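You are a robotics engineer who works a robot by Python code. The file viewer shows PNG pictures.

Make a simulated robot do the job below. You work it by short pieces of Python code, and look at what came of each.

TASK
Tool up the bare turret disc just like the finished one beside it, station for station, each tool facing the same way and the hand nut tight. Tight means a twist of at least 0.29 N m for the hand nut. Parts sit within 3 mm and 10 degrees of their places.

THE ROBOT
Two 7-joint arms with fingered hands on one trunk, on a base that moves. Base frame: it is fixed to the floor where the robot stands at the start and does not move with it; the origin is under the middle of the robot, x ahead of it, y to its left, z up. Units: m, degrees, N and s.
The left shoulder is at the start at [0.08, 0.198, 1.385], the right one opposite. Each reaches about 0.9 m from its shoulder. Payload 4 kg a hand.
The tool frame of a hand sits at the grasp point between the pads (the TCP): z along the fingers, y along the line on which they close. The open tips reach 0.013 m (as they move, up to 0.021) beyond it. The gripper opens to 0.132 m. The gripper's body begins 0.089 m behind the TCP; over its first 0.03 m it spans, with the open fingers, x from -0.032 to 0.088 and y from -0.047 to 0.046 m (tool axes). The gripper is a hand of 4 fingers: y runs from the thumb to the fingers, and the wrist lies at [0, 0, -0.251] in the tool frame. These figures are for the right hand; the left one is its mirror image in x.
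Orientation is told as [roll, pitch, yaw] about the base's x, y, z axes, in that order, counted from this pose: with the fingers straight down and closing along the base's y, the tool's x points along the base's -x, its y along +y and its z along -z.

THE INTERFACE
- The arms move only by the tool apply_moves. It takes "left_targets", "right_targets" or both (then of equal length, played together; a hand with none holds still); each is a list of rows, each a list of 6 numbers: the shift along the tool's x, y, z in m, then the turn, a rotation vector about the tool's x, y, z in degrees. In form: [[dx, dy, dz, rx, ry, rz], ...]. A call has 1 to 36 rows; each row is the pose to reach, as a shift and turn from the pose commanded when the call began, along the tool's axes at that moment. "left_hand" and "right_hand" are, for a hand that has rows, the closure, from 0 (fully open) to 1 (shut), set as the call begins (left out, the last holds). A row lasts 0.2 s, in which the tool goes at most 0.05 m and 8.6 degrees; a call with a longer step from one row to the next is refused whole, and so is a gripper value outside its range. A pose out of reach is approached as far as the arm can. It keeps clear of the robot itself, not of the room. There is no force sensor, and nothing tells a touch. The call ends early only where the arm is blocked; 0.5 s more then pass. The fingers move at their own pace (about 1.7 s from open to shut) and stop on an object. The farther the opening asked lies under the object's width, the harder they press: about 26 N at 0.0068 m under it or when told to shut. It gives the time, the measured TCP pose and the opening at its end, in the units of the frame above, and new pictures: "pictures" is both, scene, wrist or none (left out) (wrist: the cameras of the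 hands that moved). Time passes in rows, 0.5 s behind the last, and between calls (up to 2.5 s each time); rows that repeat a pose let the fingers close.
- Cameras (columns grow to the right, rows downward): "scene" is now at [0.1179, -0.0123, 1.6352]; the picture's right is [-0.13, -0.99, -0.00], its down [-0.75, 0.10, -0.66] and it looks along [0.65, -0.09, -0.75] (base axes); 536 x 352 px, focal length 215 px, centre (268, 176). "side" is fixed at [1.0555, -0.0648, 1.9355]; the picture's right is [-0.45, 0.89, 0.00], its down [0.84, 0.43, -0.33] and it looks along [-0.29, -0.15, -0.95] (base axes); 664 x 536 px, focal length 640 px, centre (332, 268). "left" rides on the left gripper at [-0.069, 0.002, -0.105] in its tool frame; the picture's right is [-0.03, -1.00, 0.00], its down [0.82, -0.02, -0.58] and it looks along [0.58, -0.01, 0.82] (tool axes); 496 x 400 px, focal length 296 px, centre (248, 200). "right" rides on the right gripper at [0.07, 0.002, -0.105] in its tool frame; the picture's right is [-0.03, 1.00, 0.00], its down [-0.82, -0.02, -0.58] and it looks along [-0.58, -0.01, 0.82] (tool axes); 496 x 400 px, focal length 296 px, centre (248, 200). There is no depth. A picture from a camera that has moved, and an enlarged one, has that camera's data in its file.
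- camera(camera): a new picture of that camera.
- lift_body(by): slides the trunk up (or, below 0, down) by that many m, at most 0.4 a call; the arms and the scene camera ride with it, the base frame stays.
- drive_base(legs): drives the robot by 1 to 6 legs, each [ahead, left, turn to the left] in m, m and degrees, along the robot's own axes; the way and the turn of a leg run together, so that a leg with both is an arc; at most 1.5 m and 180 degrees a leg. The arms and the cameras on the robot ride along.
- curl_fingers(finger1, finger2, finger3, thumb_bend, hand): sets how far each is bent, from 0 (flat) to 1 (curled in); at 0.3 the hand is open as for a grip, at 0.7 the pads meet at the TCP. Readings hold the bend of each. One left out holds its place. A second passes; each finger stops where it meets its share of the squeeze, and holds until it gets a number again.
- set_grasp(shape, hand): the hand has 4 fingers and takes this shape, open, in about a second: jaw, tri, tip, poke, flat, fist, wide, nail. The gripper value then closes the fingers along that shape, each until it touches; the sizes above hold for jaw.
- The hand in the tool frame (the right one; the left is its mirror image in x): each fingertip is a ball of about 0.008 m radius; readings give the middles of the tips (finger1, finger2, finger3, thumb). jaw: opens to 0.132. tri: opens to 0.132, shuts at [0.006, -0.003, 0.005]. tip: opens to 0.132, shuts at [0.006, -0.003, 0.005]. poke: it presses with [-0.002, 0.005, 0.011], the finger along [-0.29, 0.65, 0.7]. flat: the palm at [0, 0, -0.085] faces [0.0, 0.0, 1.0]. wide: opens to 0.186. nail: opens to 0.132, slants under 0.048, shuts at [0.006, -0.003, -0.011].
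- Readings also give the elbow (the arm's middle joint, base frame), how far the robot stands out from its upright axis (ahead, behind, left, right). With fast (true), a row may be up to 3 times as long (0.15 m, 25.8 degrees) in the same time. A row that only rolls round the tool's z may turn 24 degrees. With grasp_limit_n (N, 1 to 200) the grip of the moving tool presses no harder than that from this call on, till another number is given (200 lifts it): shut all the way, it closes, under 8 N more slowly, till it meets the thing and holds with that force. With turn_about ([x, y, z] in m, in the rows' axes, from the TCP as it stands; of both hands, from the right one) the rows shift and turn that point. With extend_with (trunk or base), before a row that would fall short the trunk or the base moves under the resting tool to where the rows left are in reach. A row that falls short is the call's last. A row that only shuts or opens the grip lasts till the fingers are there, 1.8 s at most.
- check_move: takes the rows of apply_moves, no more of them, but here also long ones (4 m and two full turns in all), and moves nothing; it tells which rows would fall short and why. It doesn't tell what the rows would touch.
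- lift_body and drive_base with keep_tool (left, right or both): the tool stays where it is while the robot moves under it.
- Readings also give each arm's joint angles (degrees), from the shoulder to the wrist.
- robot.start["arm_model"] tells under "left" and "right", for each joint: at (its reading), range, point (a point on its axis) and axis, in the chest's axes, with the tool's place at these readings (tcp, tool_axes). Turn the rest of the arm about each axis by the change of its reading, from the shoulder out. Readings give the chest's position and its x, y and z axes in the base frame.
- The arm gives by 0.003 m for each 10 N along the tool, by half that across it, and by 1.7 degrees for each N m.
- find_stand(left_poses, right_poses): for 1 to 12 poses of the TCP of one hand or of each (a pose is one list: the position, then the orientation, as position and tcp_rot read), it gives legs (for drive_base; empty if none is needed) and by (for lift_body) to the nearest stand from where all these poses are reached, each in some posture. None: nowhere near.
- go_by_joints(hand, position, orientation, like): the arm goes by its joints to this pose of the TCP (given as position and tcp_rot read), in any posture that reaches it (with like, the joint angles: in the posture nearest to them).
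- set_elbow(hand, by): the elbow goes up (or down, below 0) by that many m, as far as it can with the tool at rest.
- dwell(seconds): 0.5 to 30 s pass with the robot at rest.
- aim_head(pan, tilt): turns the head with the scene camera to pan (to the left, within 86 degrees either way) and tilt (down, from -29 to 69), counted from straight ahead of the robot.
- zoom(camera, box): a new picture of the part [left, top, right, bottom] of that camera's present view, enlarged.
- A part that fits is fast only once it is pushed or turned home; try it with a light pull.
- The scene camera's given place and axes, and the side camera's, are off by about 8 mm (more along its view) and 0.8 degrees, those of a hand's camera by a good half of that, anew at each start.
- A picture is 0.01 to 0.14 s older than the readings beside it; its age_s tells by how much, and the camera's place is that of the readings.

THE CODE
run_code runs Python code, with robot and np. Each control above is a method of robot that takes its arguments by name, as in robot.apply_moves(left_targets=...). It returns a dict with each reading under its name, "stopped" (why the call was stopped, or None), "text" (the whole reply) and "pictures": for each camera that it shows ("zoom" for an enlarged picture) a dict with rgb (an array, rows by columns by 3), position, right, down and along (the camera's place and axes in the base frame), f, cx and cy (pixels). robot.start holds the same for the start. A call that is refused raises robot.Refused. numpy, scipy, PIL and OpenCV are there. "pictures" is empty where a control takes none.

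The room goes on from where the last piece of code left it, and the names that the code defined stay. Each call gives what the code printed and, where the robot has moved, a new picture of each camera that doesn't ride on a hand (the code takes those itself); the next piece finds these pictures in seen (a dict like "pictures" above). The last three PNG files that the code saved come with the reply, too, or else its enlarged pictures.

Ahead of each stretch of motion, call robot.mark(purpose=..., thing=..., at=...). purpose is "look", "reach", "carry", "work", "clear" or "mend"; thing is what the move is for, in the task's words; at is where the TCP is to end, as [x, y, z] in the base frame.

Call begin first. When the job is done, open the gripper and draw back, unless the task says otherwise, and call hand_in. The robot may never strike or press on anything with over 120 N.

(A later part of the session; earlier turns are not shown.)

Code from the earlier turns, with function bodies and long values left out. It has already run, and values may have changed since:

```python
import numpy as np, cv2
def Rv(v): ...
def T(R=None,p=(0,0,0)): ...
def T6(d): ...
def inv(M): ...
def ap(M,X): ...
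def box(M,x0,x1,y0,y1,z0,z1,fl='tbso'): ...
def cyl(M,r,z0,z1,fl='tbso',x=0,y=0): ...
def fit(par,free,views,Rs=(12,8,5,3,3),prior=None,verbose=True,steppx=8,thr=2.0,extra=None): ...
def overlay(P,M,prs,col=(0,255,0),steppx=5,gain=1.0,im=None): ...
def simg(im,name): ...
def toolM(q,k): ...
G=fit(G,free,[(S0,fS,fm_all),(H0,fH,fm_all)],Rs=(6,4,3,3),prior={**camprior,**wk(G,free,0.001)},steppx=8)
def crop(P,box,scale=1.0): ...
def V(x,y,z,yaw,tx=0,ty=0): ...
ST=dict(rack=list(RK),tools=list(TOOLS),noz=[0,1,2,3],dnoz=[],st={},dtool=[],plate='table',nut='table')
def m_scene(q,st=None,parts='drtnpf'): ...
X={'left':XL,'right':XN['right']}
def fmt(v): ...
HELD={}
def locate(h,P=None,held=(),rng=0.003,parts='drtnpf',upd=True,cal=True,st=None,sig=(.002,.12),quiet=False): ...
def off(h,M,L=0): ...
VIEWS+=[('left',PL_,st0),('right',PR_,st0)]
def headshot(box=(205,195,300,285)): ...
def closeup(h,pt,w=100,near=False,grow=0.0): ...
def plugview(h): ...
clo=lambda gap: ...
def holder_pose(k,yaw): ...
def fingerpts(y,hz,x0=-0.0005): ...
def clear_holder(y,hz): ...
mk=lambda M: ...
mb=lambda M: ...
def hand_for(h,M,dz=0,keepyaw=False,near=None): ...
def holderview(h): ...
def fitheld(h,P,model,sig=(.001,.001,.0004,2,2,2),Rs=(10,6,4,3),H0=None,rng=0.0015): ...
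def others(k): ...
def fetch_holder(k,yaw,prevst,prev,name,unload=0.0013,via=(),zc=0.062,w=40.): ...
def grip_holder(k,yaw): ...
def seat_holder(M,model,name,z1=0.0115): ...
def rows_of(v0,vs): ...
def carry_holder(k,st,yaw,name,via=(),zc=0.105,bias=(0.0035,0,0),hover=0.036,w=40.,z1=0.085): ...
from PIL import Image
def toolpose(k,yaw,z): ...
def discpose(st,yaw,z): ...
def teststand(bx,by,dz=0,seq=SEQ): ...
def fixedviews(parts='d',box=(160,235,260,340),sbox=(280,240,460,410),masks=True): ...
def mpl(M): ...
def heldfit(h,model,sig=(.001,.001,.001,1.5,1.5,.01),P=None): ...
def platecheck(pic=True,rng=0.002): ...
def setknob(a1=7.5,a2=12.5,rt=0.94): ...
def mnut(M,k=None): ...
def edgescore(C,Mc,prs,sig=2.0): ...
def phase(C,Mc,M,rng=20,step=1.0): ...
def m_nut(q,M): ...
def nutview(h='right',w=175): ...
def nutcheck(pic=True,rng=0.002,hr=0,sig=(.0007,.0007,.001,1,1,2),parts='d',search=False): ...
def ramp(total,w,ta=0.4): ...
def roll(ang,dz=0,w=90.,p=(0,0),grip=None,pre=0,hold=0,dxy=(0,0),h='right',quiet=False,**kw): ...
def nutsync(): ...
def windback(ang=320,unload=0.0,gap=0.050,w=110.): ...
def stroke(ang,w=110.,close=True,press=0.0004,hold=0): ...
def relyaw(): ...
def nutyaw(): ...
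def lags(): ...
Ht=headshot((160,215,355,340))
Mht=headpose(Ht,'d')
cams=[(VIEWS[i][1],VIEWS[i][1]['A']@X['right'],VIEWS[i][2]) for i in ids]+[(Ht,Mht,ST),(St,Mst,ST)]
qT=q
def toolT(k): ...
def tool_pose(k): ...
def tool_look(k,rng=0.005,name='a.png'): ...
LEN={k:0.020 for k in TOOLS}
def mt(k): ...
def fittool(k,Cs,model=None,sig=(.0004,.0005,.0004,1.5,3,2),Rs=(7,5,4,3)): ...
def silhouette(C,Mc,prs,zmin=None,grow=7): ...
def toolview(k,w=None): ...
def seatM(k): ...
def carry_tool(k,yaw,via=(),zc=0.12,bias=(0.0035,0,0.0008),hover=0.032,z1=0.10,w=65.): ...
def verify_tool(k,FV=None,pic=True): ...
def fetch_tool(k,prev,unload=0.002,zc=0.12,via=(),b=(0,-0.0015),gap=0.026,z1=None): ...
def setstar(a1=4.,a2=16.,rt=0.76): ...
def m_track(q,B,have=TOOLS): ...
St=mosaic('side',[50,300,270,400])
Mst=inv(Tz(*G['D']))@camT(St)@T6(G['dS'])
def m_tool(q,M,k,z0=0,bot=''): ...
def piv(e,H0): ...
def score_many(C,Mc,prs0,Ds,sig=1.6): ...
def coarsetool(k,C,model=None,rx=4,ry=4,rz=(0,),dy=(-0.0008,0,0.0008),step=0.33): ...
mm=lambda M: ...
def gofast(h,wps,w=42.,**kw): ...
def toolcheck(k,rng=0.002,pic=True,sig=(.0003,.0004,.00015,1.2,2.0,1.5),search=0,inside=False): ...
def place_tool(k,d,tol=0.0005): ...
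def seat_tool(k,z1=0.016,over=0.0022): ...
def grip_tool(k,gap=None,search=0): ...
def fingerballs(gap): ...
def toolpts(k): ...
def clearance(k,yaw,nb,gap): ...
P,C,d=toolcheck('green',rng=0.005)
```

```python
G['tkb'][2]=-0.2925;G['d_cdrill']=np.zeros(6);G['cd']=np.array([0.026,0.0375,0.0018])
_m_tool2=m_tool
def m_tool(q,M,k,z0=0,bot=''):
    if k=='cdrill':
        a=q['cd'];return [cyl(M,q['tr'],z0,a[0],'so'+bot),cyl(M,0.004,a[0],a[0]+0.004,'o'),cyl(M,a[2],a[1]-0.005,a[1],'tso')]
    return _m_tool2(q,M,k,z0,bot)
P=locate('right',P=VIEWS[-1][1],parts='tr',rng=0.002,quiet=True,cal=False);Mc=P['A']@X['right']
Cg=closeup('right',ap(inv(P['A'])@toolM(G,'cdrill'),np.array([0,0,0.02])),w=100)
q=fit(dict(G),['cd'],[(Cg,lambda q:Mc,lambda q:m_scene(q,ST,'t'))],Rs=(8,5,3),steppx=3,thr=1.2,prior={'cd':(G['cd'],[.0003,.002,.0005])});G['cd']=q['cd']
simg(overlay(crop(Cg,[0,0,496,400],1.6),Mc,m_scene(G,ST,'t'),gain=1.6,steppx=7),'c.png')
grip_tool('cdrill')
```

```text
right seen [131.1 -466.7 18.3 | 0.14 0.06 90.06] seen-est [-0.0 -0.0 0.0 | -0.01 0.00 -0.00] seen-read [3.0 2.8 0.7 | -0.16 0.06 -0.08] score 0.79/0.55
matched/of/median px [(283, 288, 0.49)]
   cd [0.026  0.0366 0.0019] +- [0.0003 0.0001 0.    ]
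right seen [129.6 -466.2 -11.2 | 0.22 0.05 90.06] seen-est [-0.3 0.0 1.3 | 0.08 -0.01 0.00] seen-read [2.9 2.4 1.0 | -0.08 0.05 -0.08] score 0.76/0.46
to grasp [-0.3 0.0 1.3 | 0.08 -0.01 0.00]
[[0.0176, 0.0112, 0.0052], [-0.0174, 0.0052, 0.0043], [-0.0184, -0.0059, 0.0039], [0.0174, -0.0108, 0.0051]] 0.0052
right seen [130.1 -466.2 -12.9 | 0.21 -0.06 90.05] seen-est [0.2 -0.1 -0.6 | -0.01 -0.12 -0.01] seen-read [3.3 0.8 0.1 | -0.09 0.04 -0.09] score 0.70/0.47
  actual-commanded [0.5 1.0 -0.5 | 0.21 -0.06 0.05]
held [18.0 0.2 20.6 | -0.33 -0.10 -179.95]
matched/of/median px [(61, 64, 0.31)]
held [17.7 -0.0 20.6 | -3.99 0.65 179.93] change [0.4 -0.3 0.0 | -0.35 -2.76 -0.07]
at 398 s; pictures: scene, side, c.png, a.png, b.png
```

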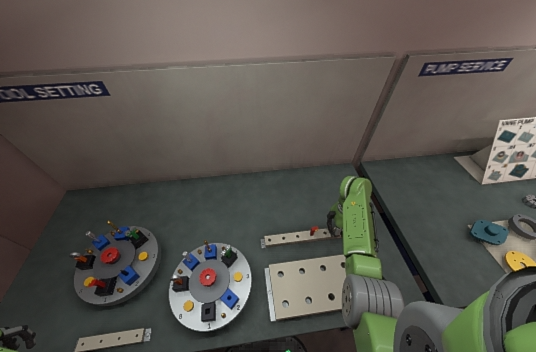

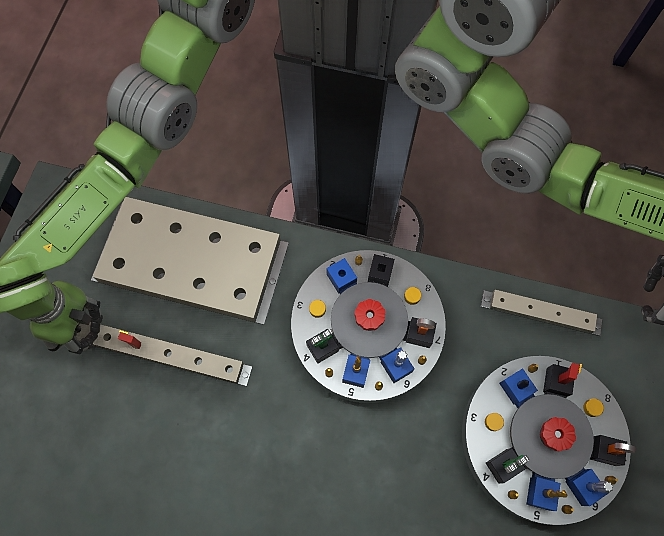

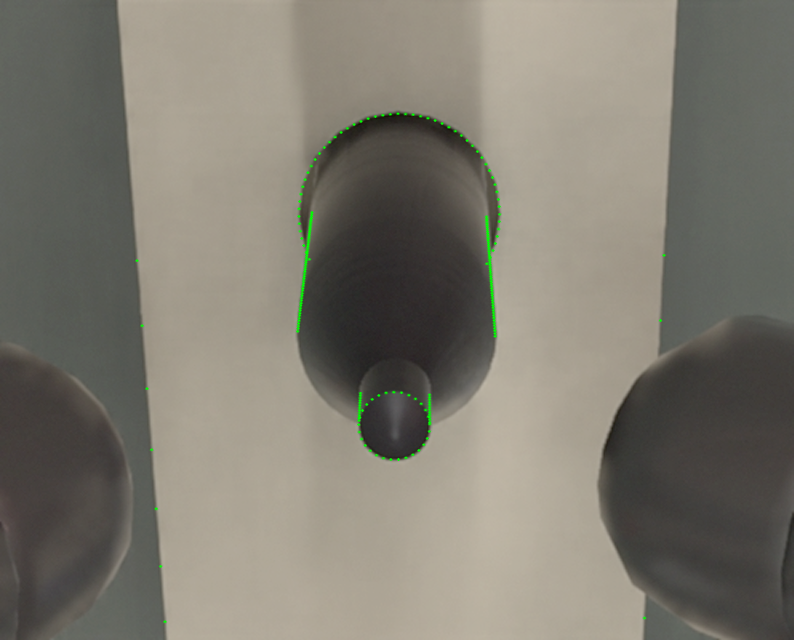

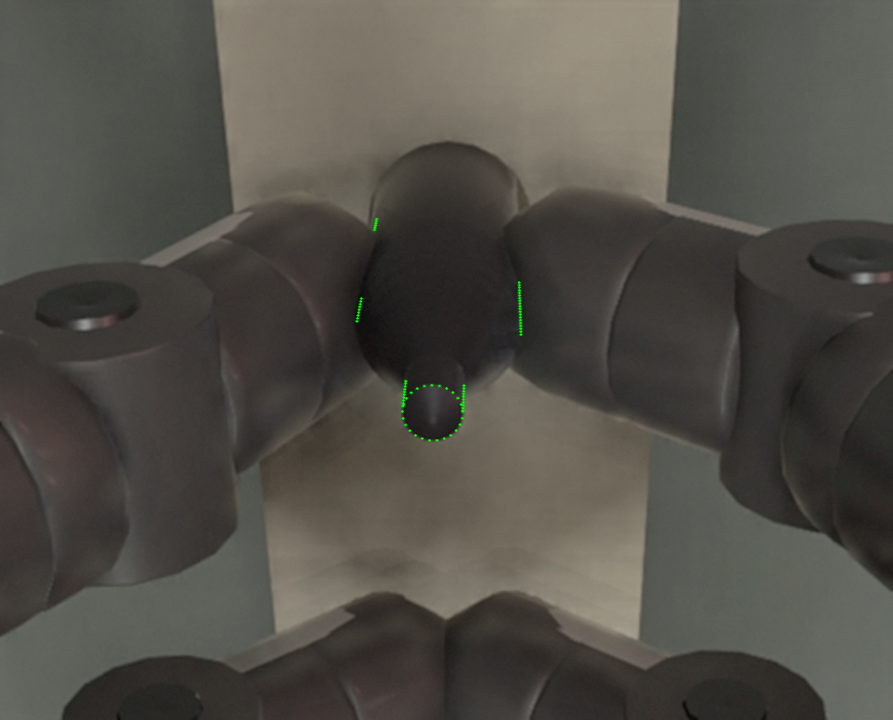

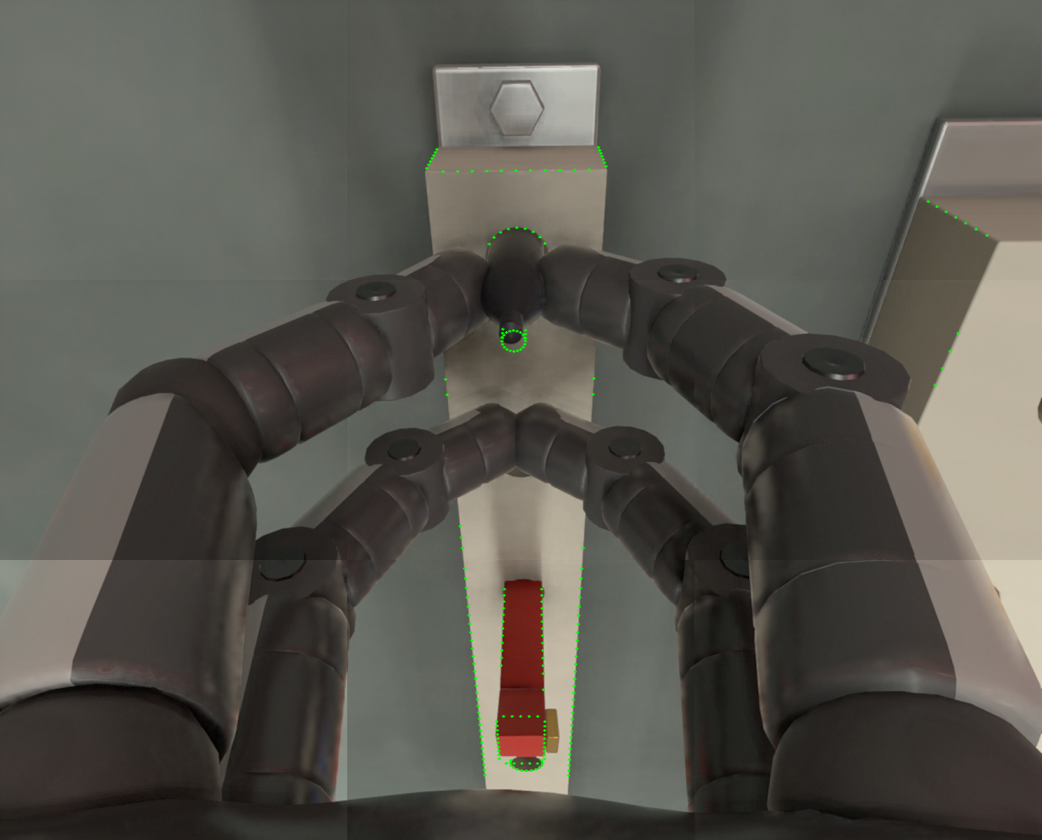

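```python
HELD['right']=piv(np.array([0.0002,0,0,0,1.0,0]),HELD['right'])
carry_tool('cdrill',45,zc=0.10,z1=0.085,bias=(0.003,0,0.0015),hover=0.030)
P,C,d=toolcheck('cdrill',rng=0.005,search=3)
```

```text
t=402.4 right read(B) [-50.  -52.   84.6] [-0.14  0.28 45.34] est [-46.6 -49.7  84.1] [ 0.  0. 45.] gap 0.0043 stopped None q [-52.5, -25.7, 64.6, 74.5, 118.3, 150.0, 35.7] chest z 1.4062
[[0.018, 0.0102, 0.005], [-0.0174, 0.0052, 0.0043], [-0.0183, -0.0047, 0.004], [0.0174, -0.0108, 0.0051]]
right seen [-49.2 -50.8 83.5 | -0.22 0.34 45.25] seen-est [-2.6 -1.1 -0.6 | -0.22 0.34 0.25] seen-read [0.8 1.2 -1.1 | -0.07 0.05 -0.08] score 0.70/0.31
  actual-commanded [-2.6 -1.1 -0.6 | -0.22 0.34 0.25]
  coarse [0.0 0.0 0.0 | -0.36 -1.68 0.00] 2.48/2.19
matched/of/median px [(105, 138, 0.26)]
held [18.2 -0.1 20.6 | -3.47 0.84 179.95] change [0.2 -0.1 0.0 | 0.23 1.02 0.01]
  part over its seat: xy at tip 0.35 -1.21  base z 31.0  tilt -0.84 -1.73 yaw 0.26
at 402 s; pictures: scene, side, a.png, b.png
```

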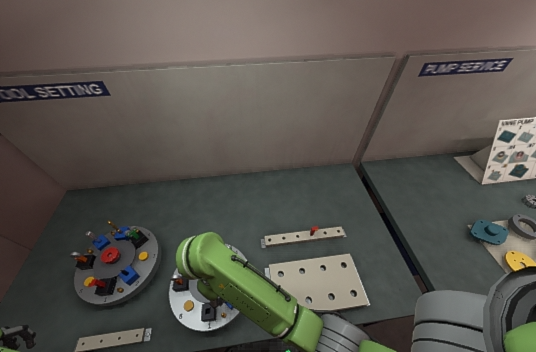

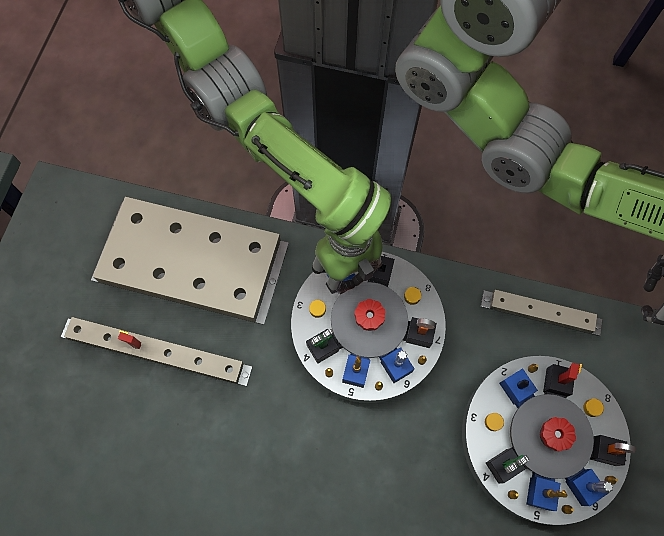

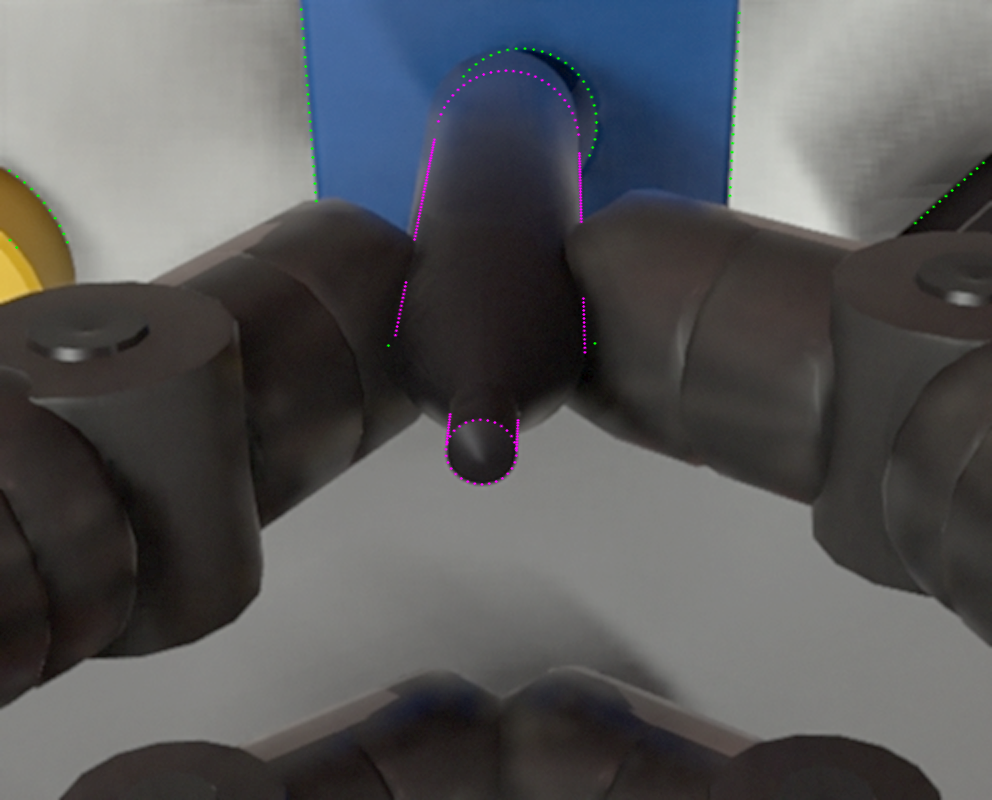

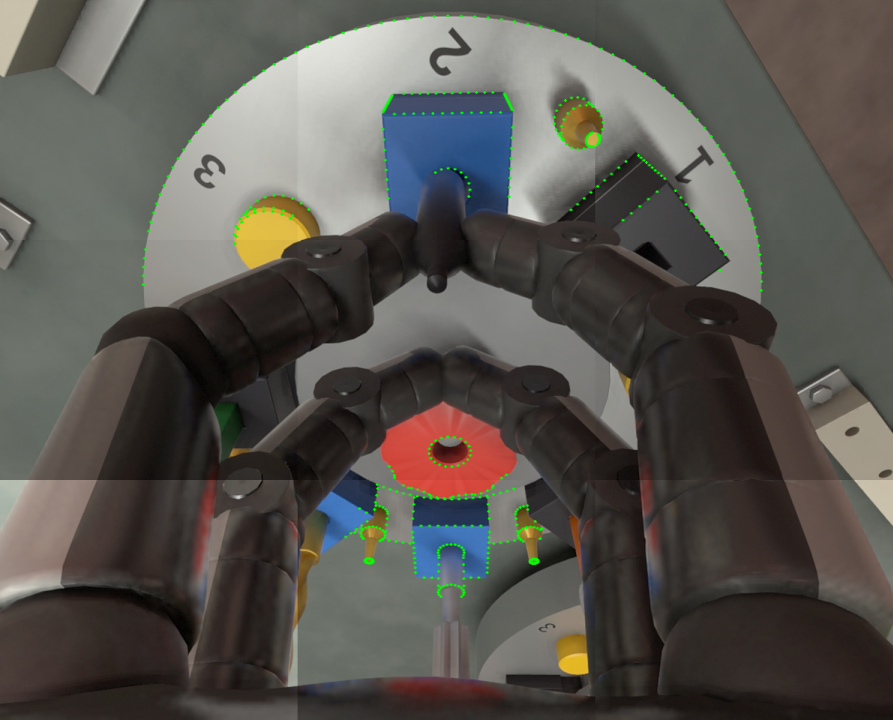

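```python
k='cdrill';H0=HELD['right'].copy();C=toolview(k)
es=[np.array([x,0,0,0,b,0]) for x in np.arange(-0.001,0.00201,0.0001) for b in np.arange(-1,4.01,0.15)]
Ds=[piv(e,np.eye(4)) for e in es];s=score_many(C,X['right'],mt(k)(H0),Ds,sig=1.5)
for i in np.argsort(-s)[:5]: print(fmt(es[i]),round(s[i],2))
HELD['right']=piv(np.array([0.0006,0,0,0,1.4,0]),H0)
fittool(k,[C],sig=(.0008,.0004,.00015,1.2,2.0,1.5),Rs=(6,4,3));d=off('right',seatM(k),LEN[k])
Cb=crop(C,[0,0,496,400],2);im=np.clip((Cb['rgb']/255.)**0.6*255,0,255).astype(np.uint8)
simg(overlay(Cb,X['right'],mt(k)(HELD['right']),col=(255,0,255),im=im.copy(),steppx=12),'a.png')
```

```text
[0.7 0.0 0.0 | 0.00 2.15 0.00] 2.61
[0.8 0.0 0.0 | 0.00 2.00 0.00] 2.61
[0.7 0.0 0.0 | 0.00 2.00 0.00] 2.61
[0.6 0.0 0.0 | 0.00 2.00 0.00] 2.61
[0.7 0.0 0.0 | 0.00 1.85 0.00] 2.61
matched/of/median px [(127, 138, 0.41)]
held [19.3 -0.2 20.6 | -1.01 0.57 179.98] change [0.0 -0.0 -0.0 | 0.18 0.16 -0.01]
  part over its seat: xy at tip -0.69 -2.47  base z 31.0  tilt 0.14 -0.50 yaw 0.27
at 402 s; pictures: a.png
```

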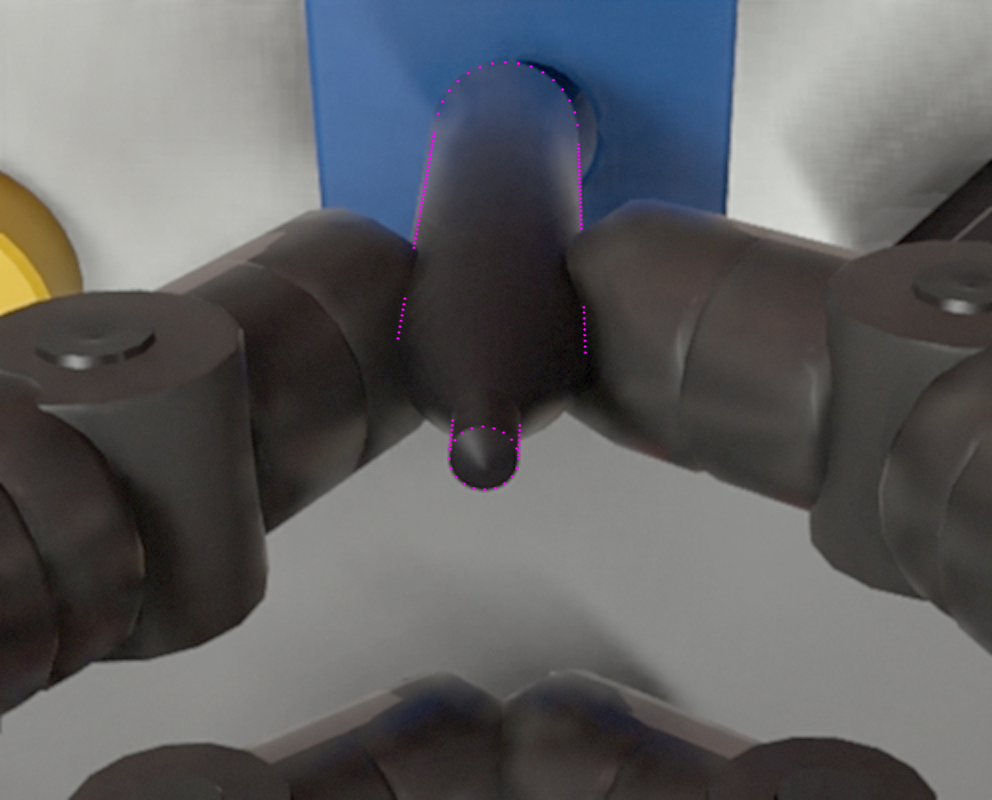

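```python
print(place_tool('cdrill',d))
```

```text
right seen [-48.9 -47.9 78.4 | -0.21 0.33 45.29] seen-est [-0.3 0.4 0.1 | 0.01 -0.00 0.04] seen-read [2.1 -0.2 1.0 | -0.06 0.05 -0.04] score 0.71/0.46
  actual-commanded [-3.0 -0.7 -0.5 | -0.21 0.33 0.29]
matched/of/median px [(120, 137, 0.48)]
held [19.6 -0.5 20.6 | -1.04 1.52 179.86] change [0.3 -0.4 0.0 | -0.61 -0.01 -0.12]
  part over its seat: xy at tip -0.53 0.20  base z 25.9  tilt 0.56 -0.95 yaw 0.42
right seen [-48.3 -48.4 67.8 | -0.18 0.35 45.27] seen-est [0.1 -0.4 -0.8 | 0.02 0.01 -0.03] seen-read [1.3 1.0 -2.0 | -0.04 0.06 -0.07] score 0.71/0.44
  actual-commanded [-3.0 -1.1 -1.3 | -0.18 0.35 0.27]
matched/of/median px [(97, 106, 0.36)]
held [19.5 -0.3 20.6 | -1.22 3.02 179.78] change [0.0 -0.1 0.0 | -0.95 -0.12 -0.06]
  part over its seat: xy at tip -0.27 0.13  base z 15.2  tilt 1.17 -1.72 yaw 0.45
right seen [-48.6 -47.0 52.2 | -0.17 0.29 45.26] seen-est [-0.3 1.1 1.8 | 0.02 -0.06 -0.01] seen-read [0.2 -0.6 -0.0 | -0.09 0.08 -0.08] score 0.69/0.31
  actual-commanded [-3.4 -0.0 0.5 | -0.17 0.29 0.26]
matched/of/median px [(62, 68, 0.34)]
held [19.8 -0.5 20.6 | 0.71 0.99 179.87] change [-0.1 0.2 -0.0 | 1.30 1.22 0.05]
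  part over its seat: xy at tip -0.58 0.53  base z -0.3  tilt 1.05 0.04 yaw 0.39
[[0.018, 0.0102, 0.005], [-0.0174, 0.0052, 0.0043], [-0.0178, -0.0048, 0.0048], [0.0174, -0.0108, 0.0051]]
True
at 407 s; pictures: scene, side, a.png, b.png
```

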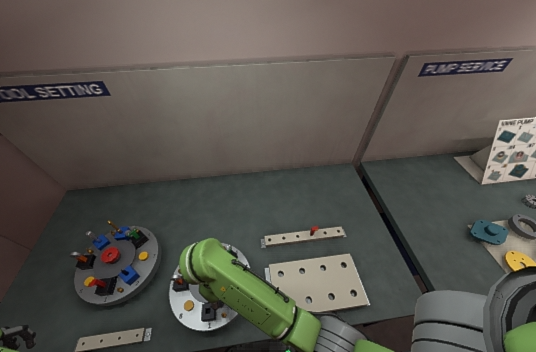

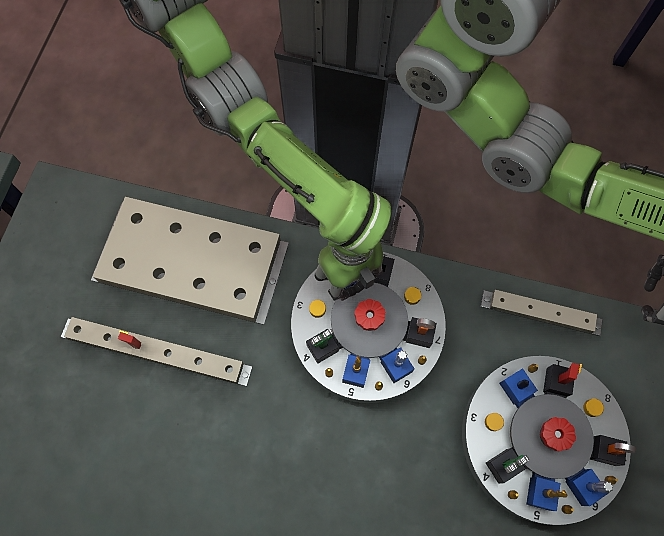

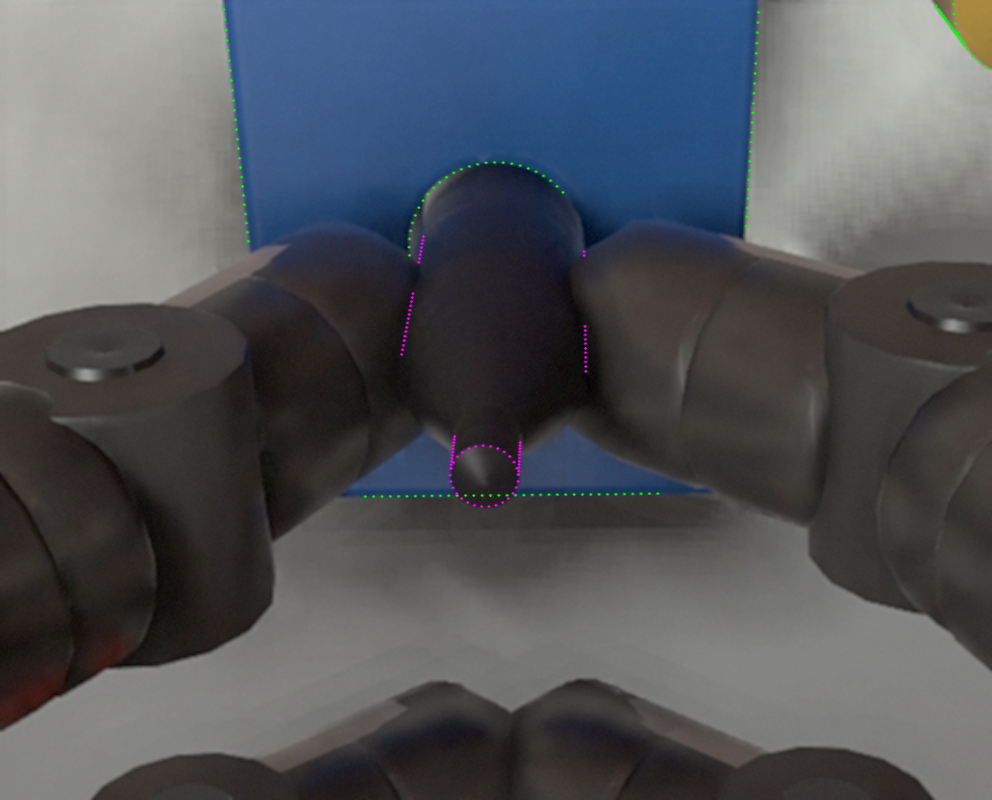

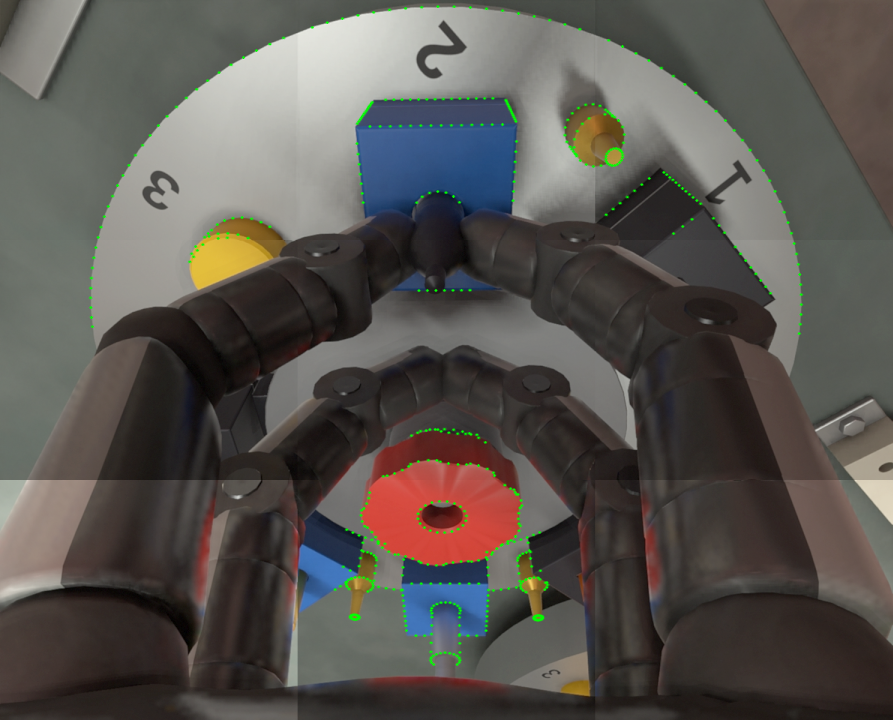

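```python
fetch_tool('red','cdrill',unload=0.002,gap=0.028,b=(0.0,-0.001))
```

```text
t=411.5 right read(B) [ 128.2 -357.5   33.5] [ 0.1   0.2  89.94] est [ 130.  -357.4   34.5] [ 0.  0. 90.] gap 0.0277 stopped None q [3.8, -21.4, 69.1, 53.1, 135.6, 126.0, -47.9] chest z 1.4061
right seen [130.2 -356.5 34.4 | 0.04 0.19 89.92] seen-est [0.3 0.9 -0.1 | 0.04 0.19 -0.08] seen-read [2.0 1.0 0.9 | -0.06 -0.01 -0.02] score 0.81/0.22
  actual-commanded [0.3 0.9 -0.1 | 0.04 0.19 -0.08]
matched/of/median px [(84, 89, 0.54), (95, 103, 0.7)]
  tool in rack [0.4 -0.4 0.3 | -0.49 1.06 0.87]
to grasp [0.5 0.7 40.6 | 0.04 0.19 -0.08]
matched/of/median px [(1416, 1433, 0.47)]
matched/of/median px [(2253, 2324, 0.4)]
matched/of/median px [(47, 52, 0.42), (86, 86, 0.36)]
  off its seat by [0.3 -0.2 -0.1 | 0.43 -0.08 0.00]
at 411 s; pictures: scene, side, a.png, c.png, b.png
```

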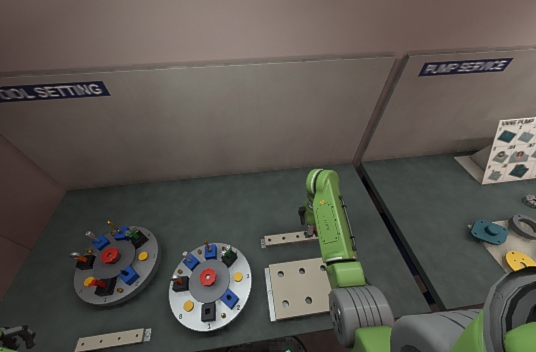

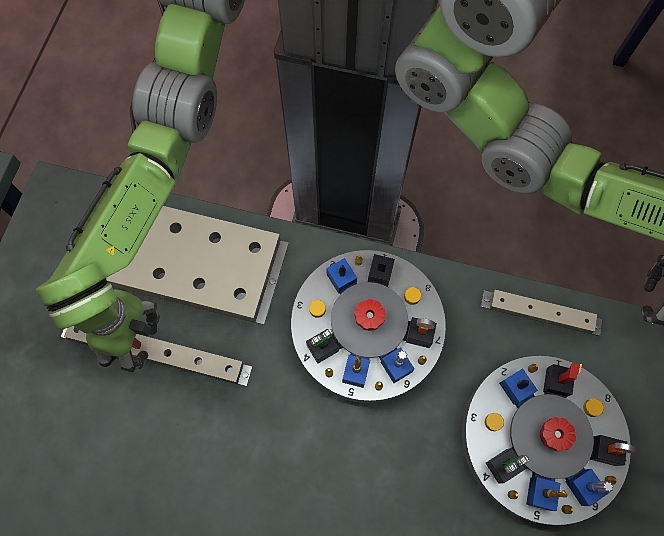

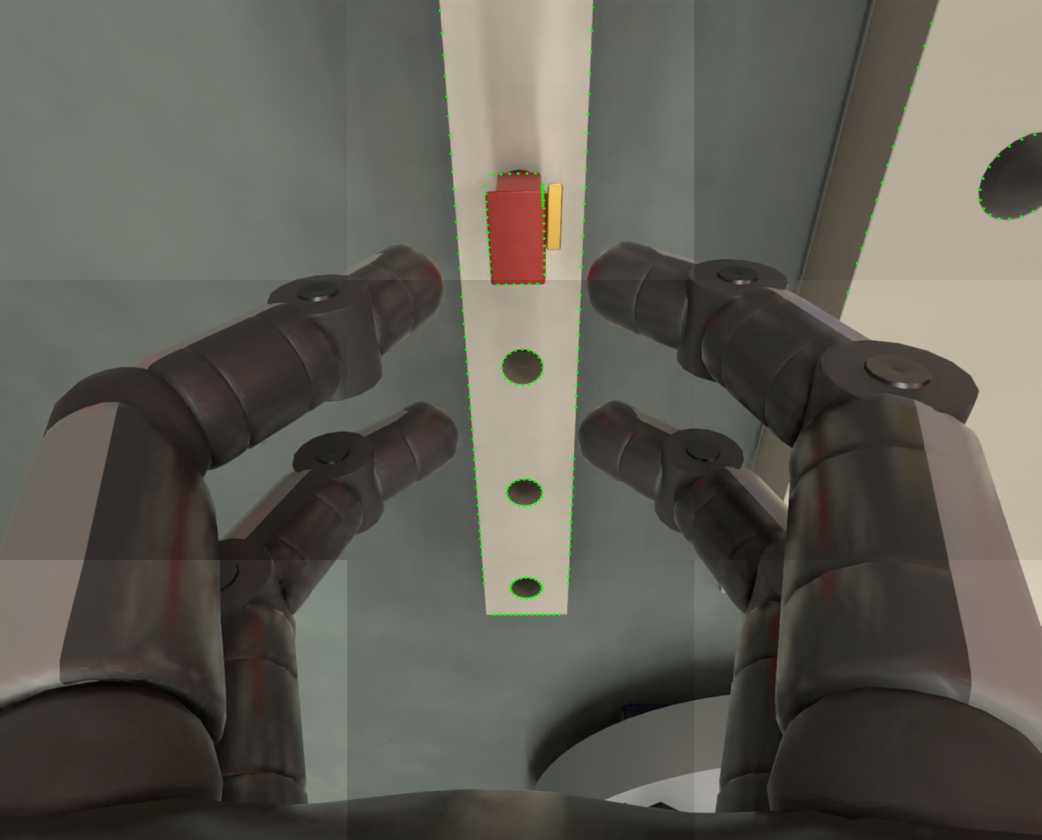

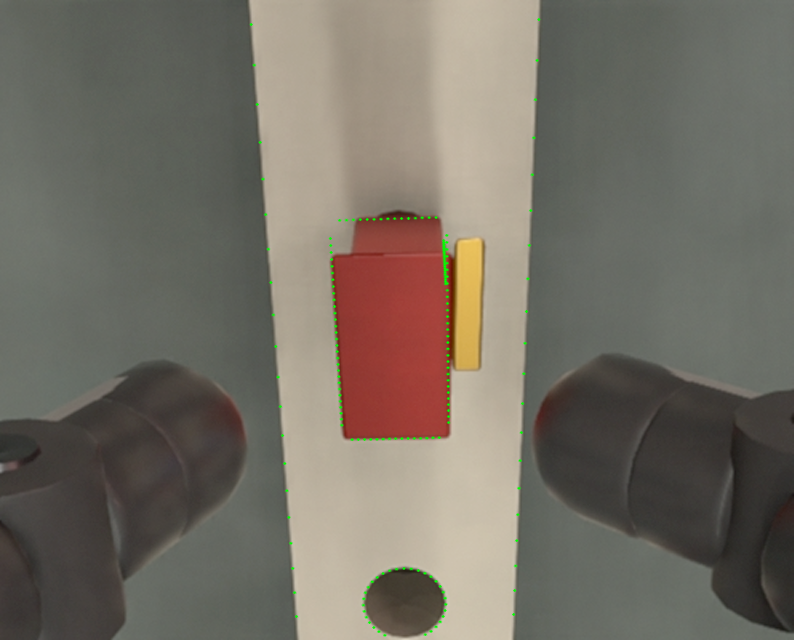

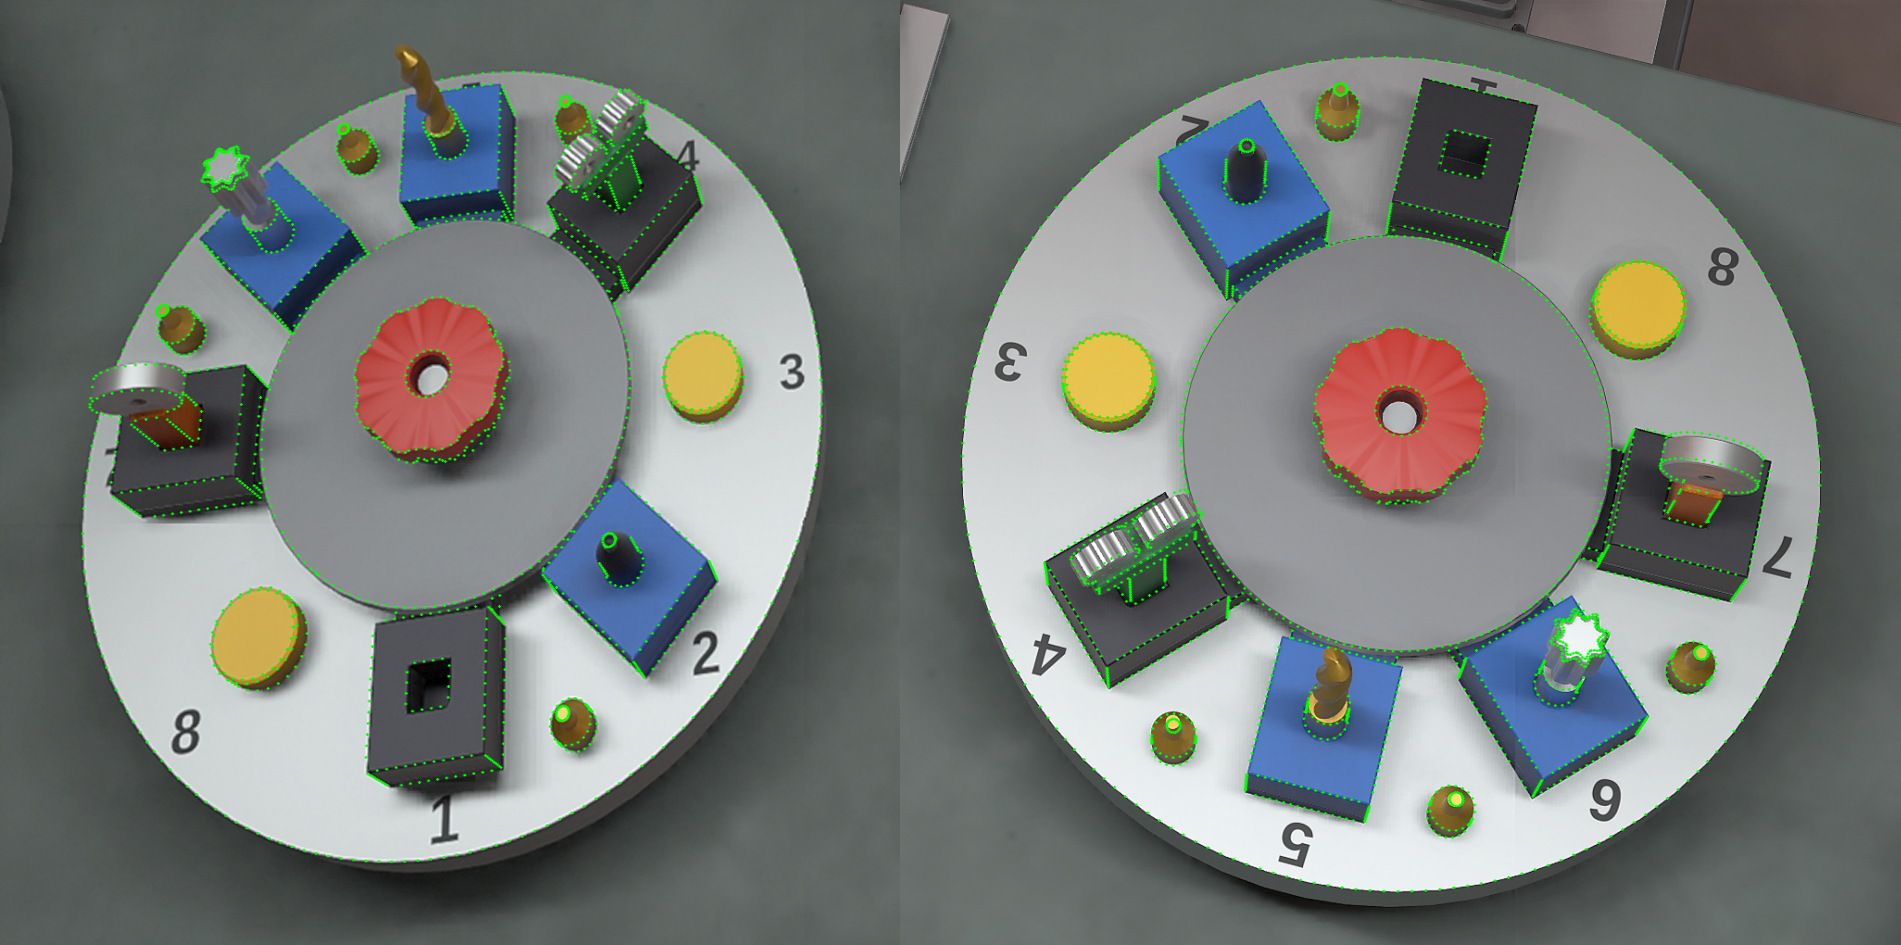

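```python
G['d_red']=np.zeros(6);G['rd']=np.array([-0.006,0.048,0.016,0.054,0.006]);G['ri']=np.array([0.003,0.0505,0.018,0.0545,-0.009,-0.0063])
_m_tool3=m_tool
def slab(M,x0,z0,x1,z1,y0,y1,fl='t'):
    L=np.hypot(x1-x0,z1-z0);a=-np.degrees(np.arctan2(z1-z0,x1-x0))
    return box(M@T(Rv([0,a,0]),(x0,0,z0)),0,L,y0,y1,-0.0005,0,fl)
def m_tool(q,M,k,z0=0,bot=''):
    if k=='red':
        a=q['rd'];b=q['ri'];s=q['ts']
        return [box(M,-s,s,-s,s,z0,0.036,'so'+bot),box(M,-s,s,-s,s,0.036,a[1]-0.001,'o'),slab(M,*a[:4],-a[4],a[4],'to'),slab(M,*b,'t')]
    return _m_tool3(q,M,k,z0,bot)
P=VIEWS[-1][1];Mc=P['A']@X['right'];Cg=closeup('right',ap(inv(P['A'])@toolM(G,'red'),np.array([0.004,0,0.04])),w=110)
only=dict(ST,tools=['red']);fm=lambda q:m_scene(q,only,'t')
Hr=headshot((160,215,355,340));
vs=[(Cg,lambda q:Mc,fm),(St,lambda q:Mst,fm),(Ht,lambda q:Mht@T6(qT['c4']),fm)]+[(cams[j][0],(lambda j:lambda q:cams[j][1]@T6(qT['c%d'%j]))(j),fm) for j in (0,1,2)]
q=fit(dict(G),['rd','ri'],vs,Rs=(12,8,5,3,3),steppx=4,prior={'rd':(G['rd'],.002),'ri':(G['ri'],.002)});G['rd']=q['rd'];G['ri']=q['ri']
a=overlay(crop(Cg,[0,0,496,400],1.6),Mc,fm(G),gain=1.3,steppx=7)
b=overlay(crop(cams[1][0],[640,800,900,1080],640/280),cams[1][1]@T6(qT['c1']),fm(G),gain=1.5,steppx=7)
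Image.fromarray(np.hstack([a,b[:640]])).save('a.png')
```

```text
matched/of/median px [(323, 396, 0.17), (496, 579, 0.21), (313, 334, 0.35), (306, 339, 0.57), (233, 259, 0.42), (165, 195, 0.37)]
   rd [-0.0056  0.0477  0.0159  0.0536  0.0058] +- [0.     0.0001 0.     0.0001 0.    ]
   ri [ 0.0034  0.0514  0.0175  0.0547 -0.0091 -0.0064] +- [0.0001 0.0001 0.0001 0.0001 0.     0.    ]
at 411 s; pictures: a.png
```

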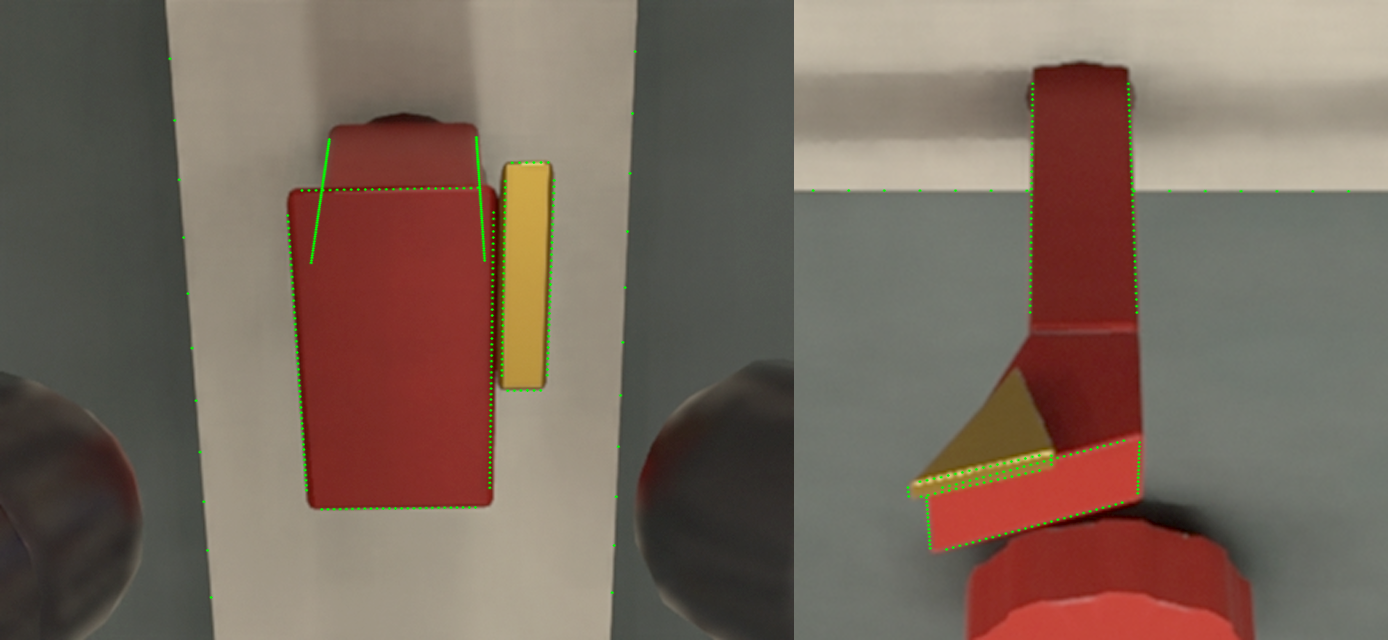

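```python
def slab(M,x0,z0,x1,z1,y0,y1,fl='t'):
    L=np.hypot(x1-x0,z1-z0);a=-np.degrees(np.arctan2(z1-z0,x1-x0))
    return box(M@T(Rv([0,a,0]),(x0,0,z0)),0,L,y0,y1,-0.002,0,fl)
G['rd'][4]=0.0059
grip_tool('red')
```

```text
right seen [129.8 -357.1 -6.3 | -0.02 0.27 90.44] seen-est [-0.1 -0.7 -0.3 | -0.07 0.08 0.52] seen-read [2.7 0.6 1.2 | -0.02 -0.03 0.00] score 0.81/0.39
to grasp [-0.1 -0.7 -0.3 | -0.07 0.08 0.52]
[[0.0178, 0.0109, 0.0042], [-0.0177, 0.005, 0.0043], [-0.0176, -0.0036, 0.0042], [0.0175, -0.0101, 0.0046]] 0.0053
right seen [130.0 -356.5 -6.8 | 0.03 0.33 90.42] seen-est [0.1 0.0 -0.7 | 0.05 0.06 -0.02] seen-read [2.5 0.1 -0.1 | 0.03 0.13 -0.02] score 0.82/0.44
  actual-commanded [0.1 0.3 -1.1 | 0.03 0.33 0.42]
held [17.9 0.1 26.7 | -0.05 0.52 -179.58]
matched/of/median px [(219, 219, 0.42)]
held [18.2 0.2 26.7 | 0.41 -0.32 179.16] change [0.1 0.1 -0.0 | -0.13 0.23 -1.25]
at 415 s; pictures: scene, side, a.png, b.png
```

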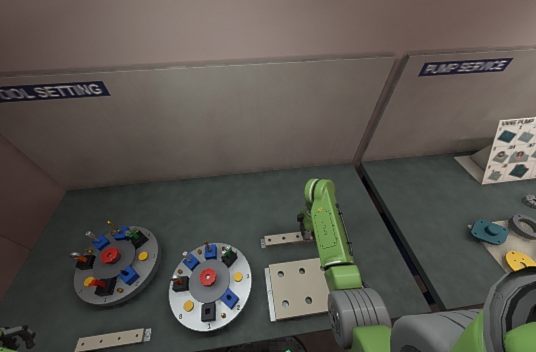

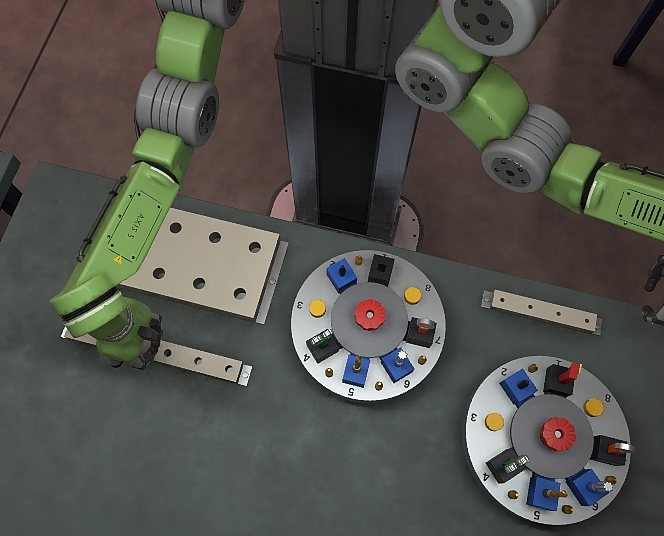

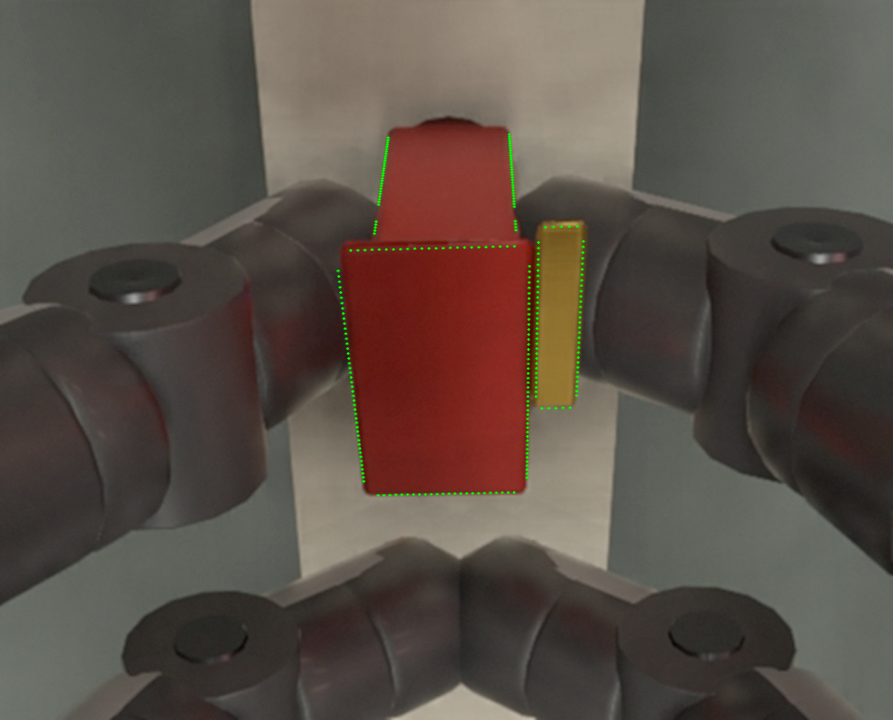

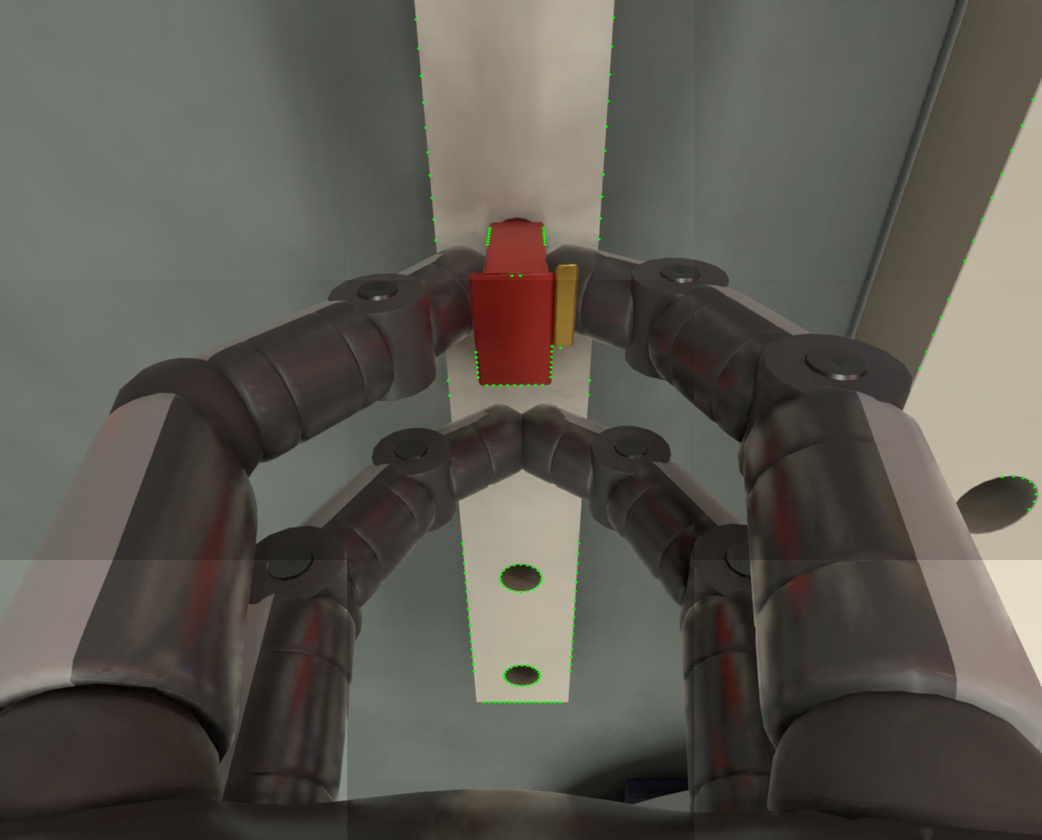

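```python
carry_tool('red',0,zc=0.138,z1=0.095,via=[(V(0.012,-0.145,0.138,37),0.22,0.04)],bias=(0.003,0.0005,0.001),hover=0.030)
P,C,d=toolcheck('red',rng=0.005)
```

```text
t=419.5 right read(B) [-70.8   0.2  89.4] [-0.1  -0.    0.64] est [-66.5   0.3  89.7] [0. 0. 0.] gap 0.0053 stopped None q [-59.5, -13.4, 52.8, 77.1, 110.7, 158.4, 79.9] chest z 1.4058
[[0.0178, 0.0109, 0.0042], [-0.0177, 0.005, 0.0043], [-0.0176, -0.0036, 0.0042], [0.0175, -0.0101, 0.0046]]
right seen [-70.0 -0.5 89.5 | -0.18 -0.01 0.54] seen-est [-3.5 -0.8 -0.2 | -0.18 -0.01 0.54] seen-read [0.7 -0.7 0.1 | -0.08 -0.01 -0.10] score 0.74/0.30
  actual-commanded [-3.5 -0.8 -0.2 | -0.18 -0.01 0.54]
matched/of/median px [(256, 259, 0.49)]
held [17.7 -0.1 26.6 | -0.67 -0.96 179.33] change [-0.2 -0.2 -0.1 | 0.40 -0.69 0.17]
  part over its seat: xy at tip 0.26 -1.13  base z 30.9  tilt -0.45 0.79 yaw 1.21
at 420 s; pictures: scene, side, a.png, b.png
```

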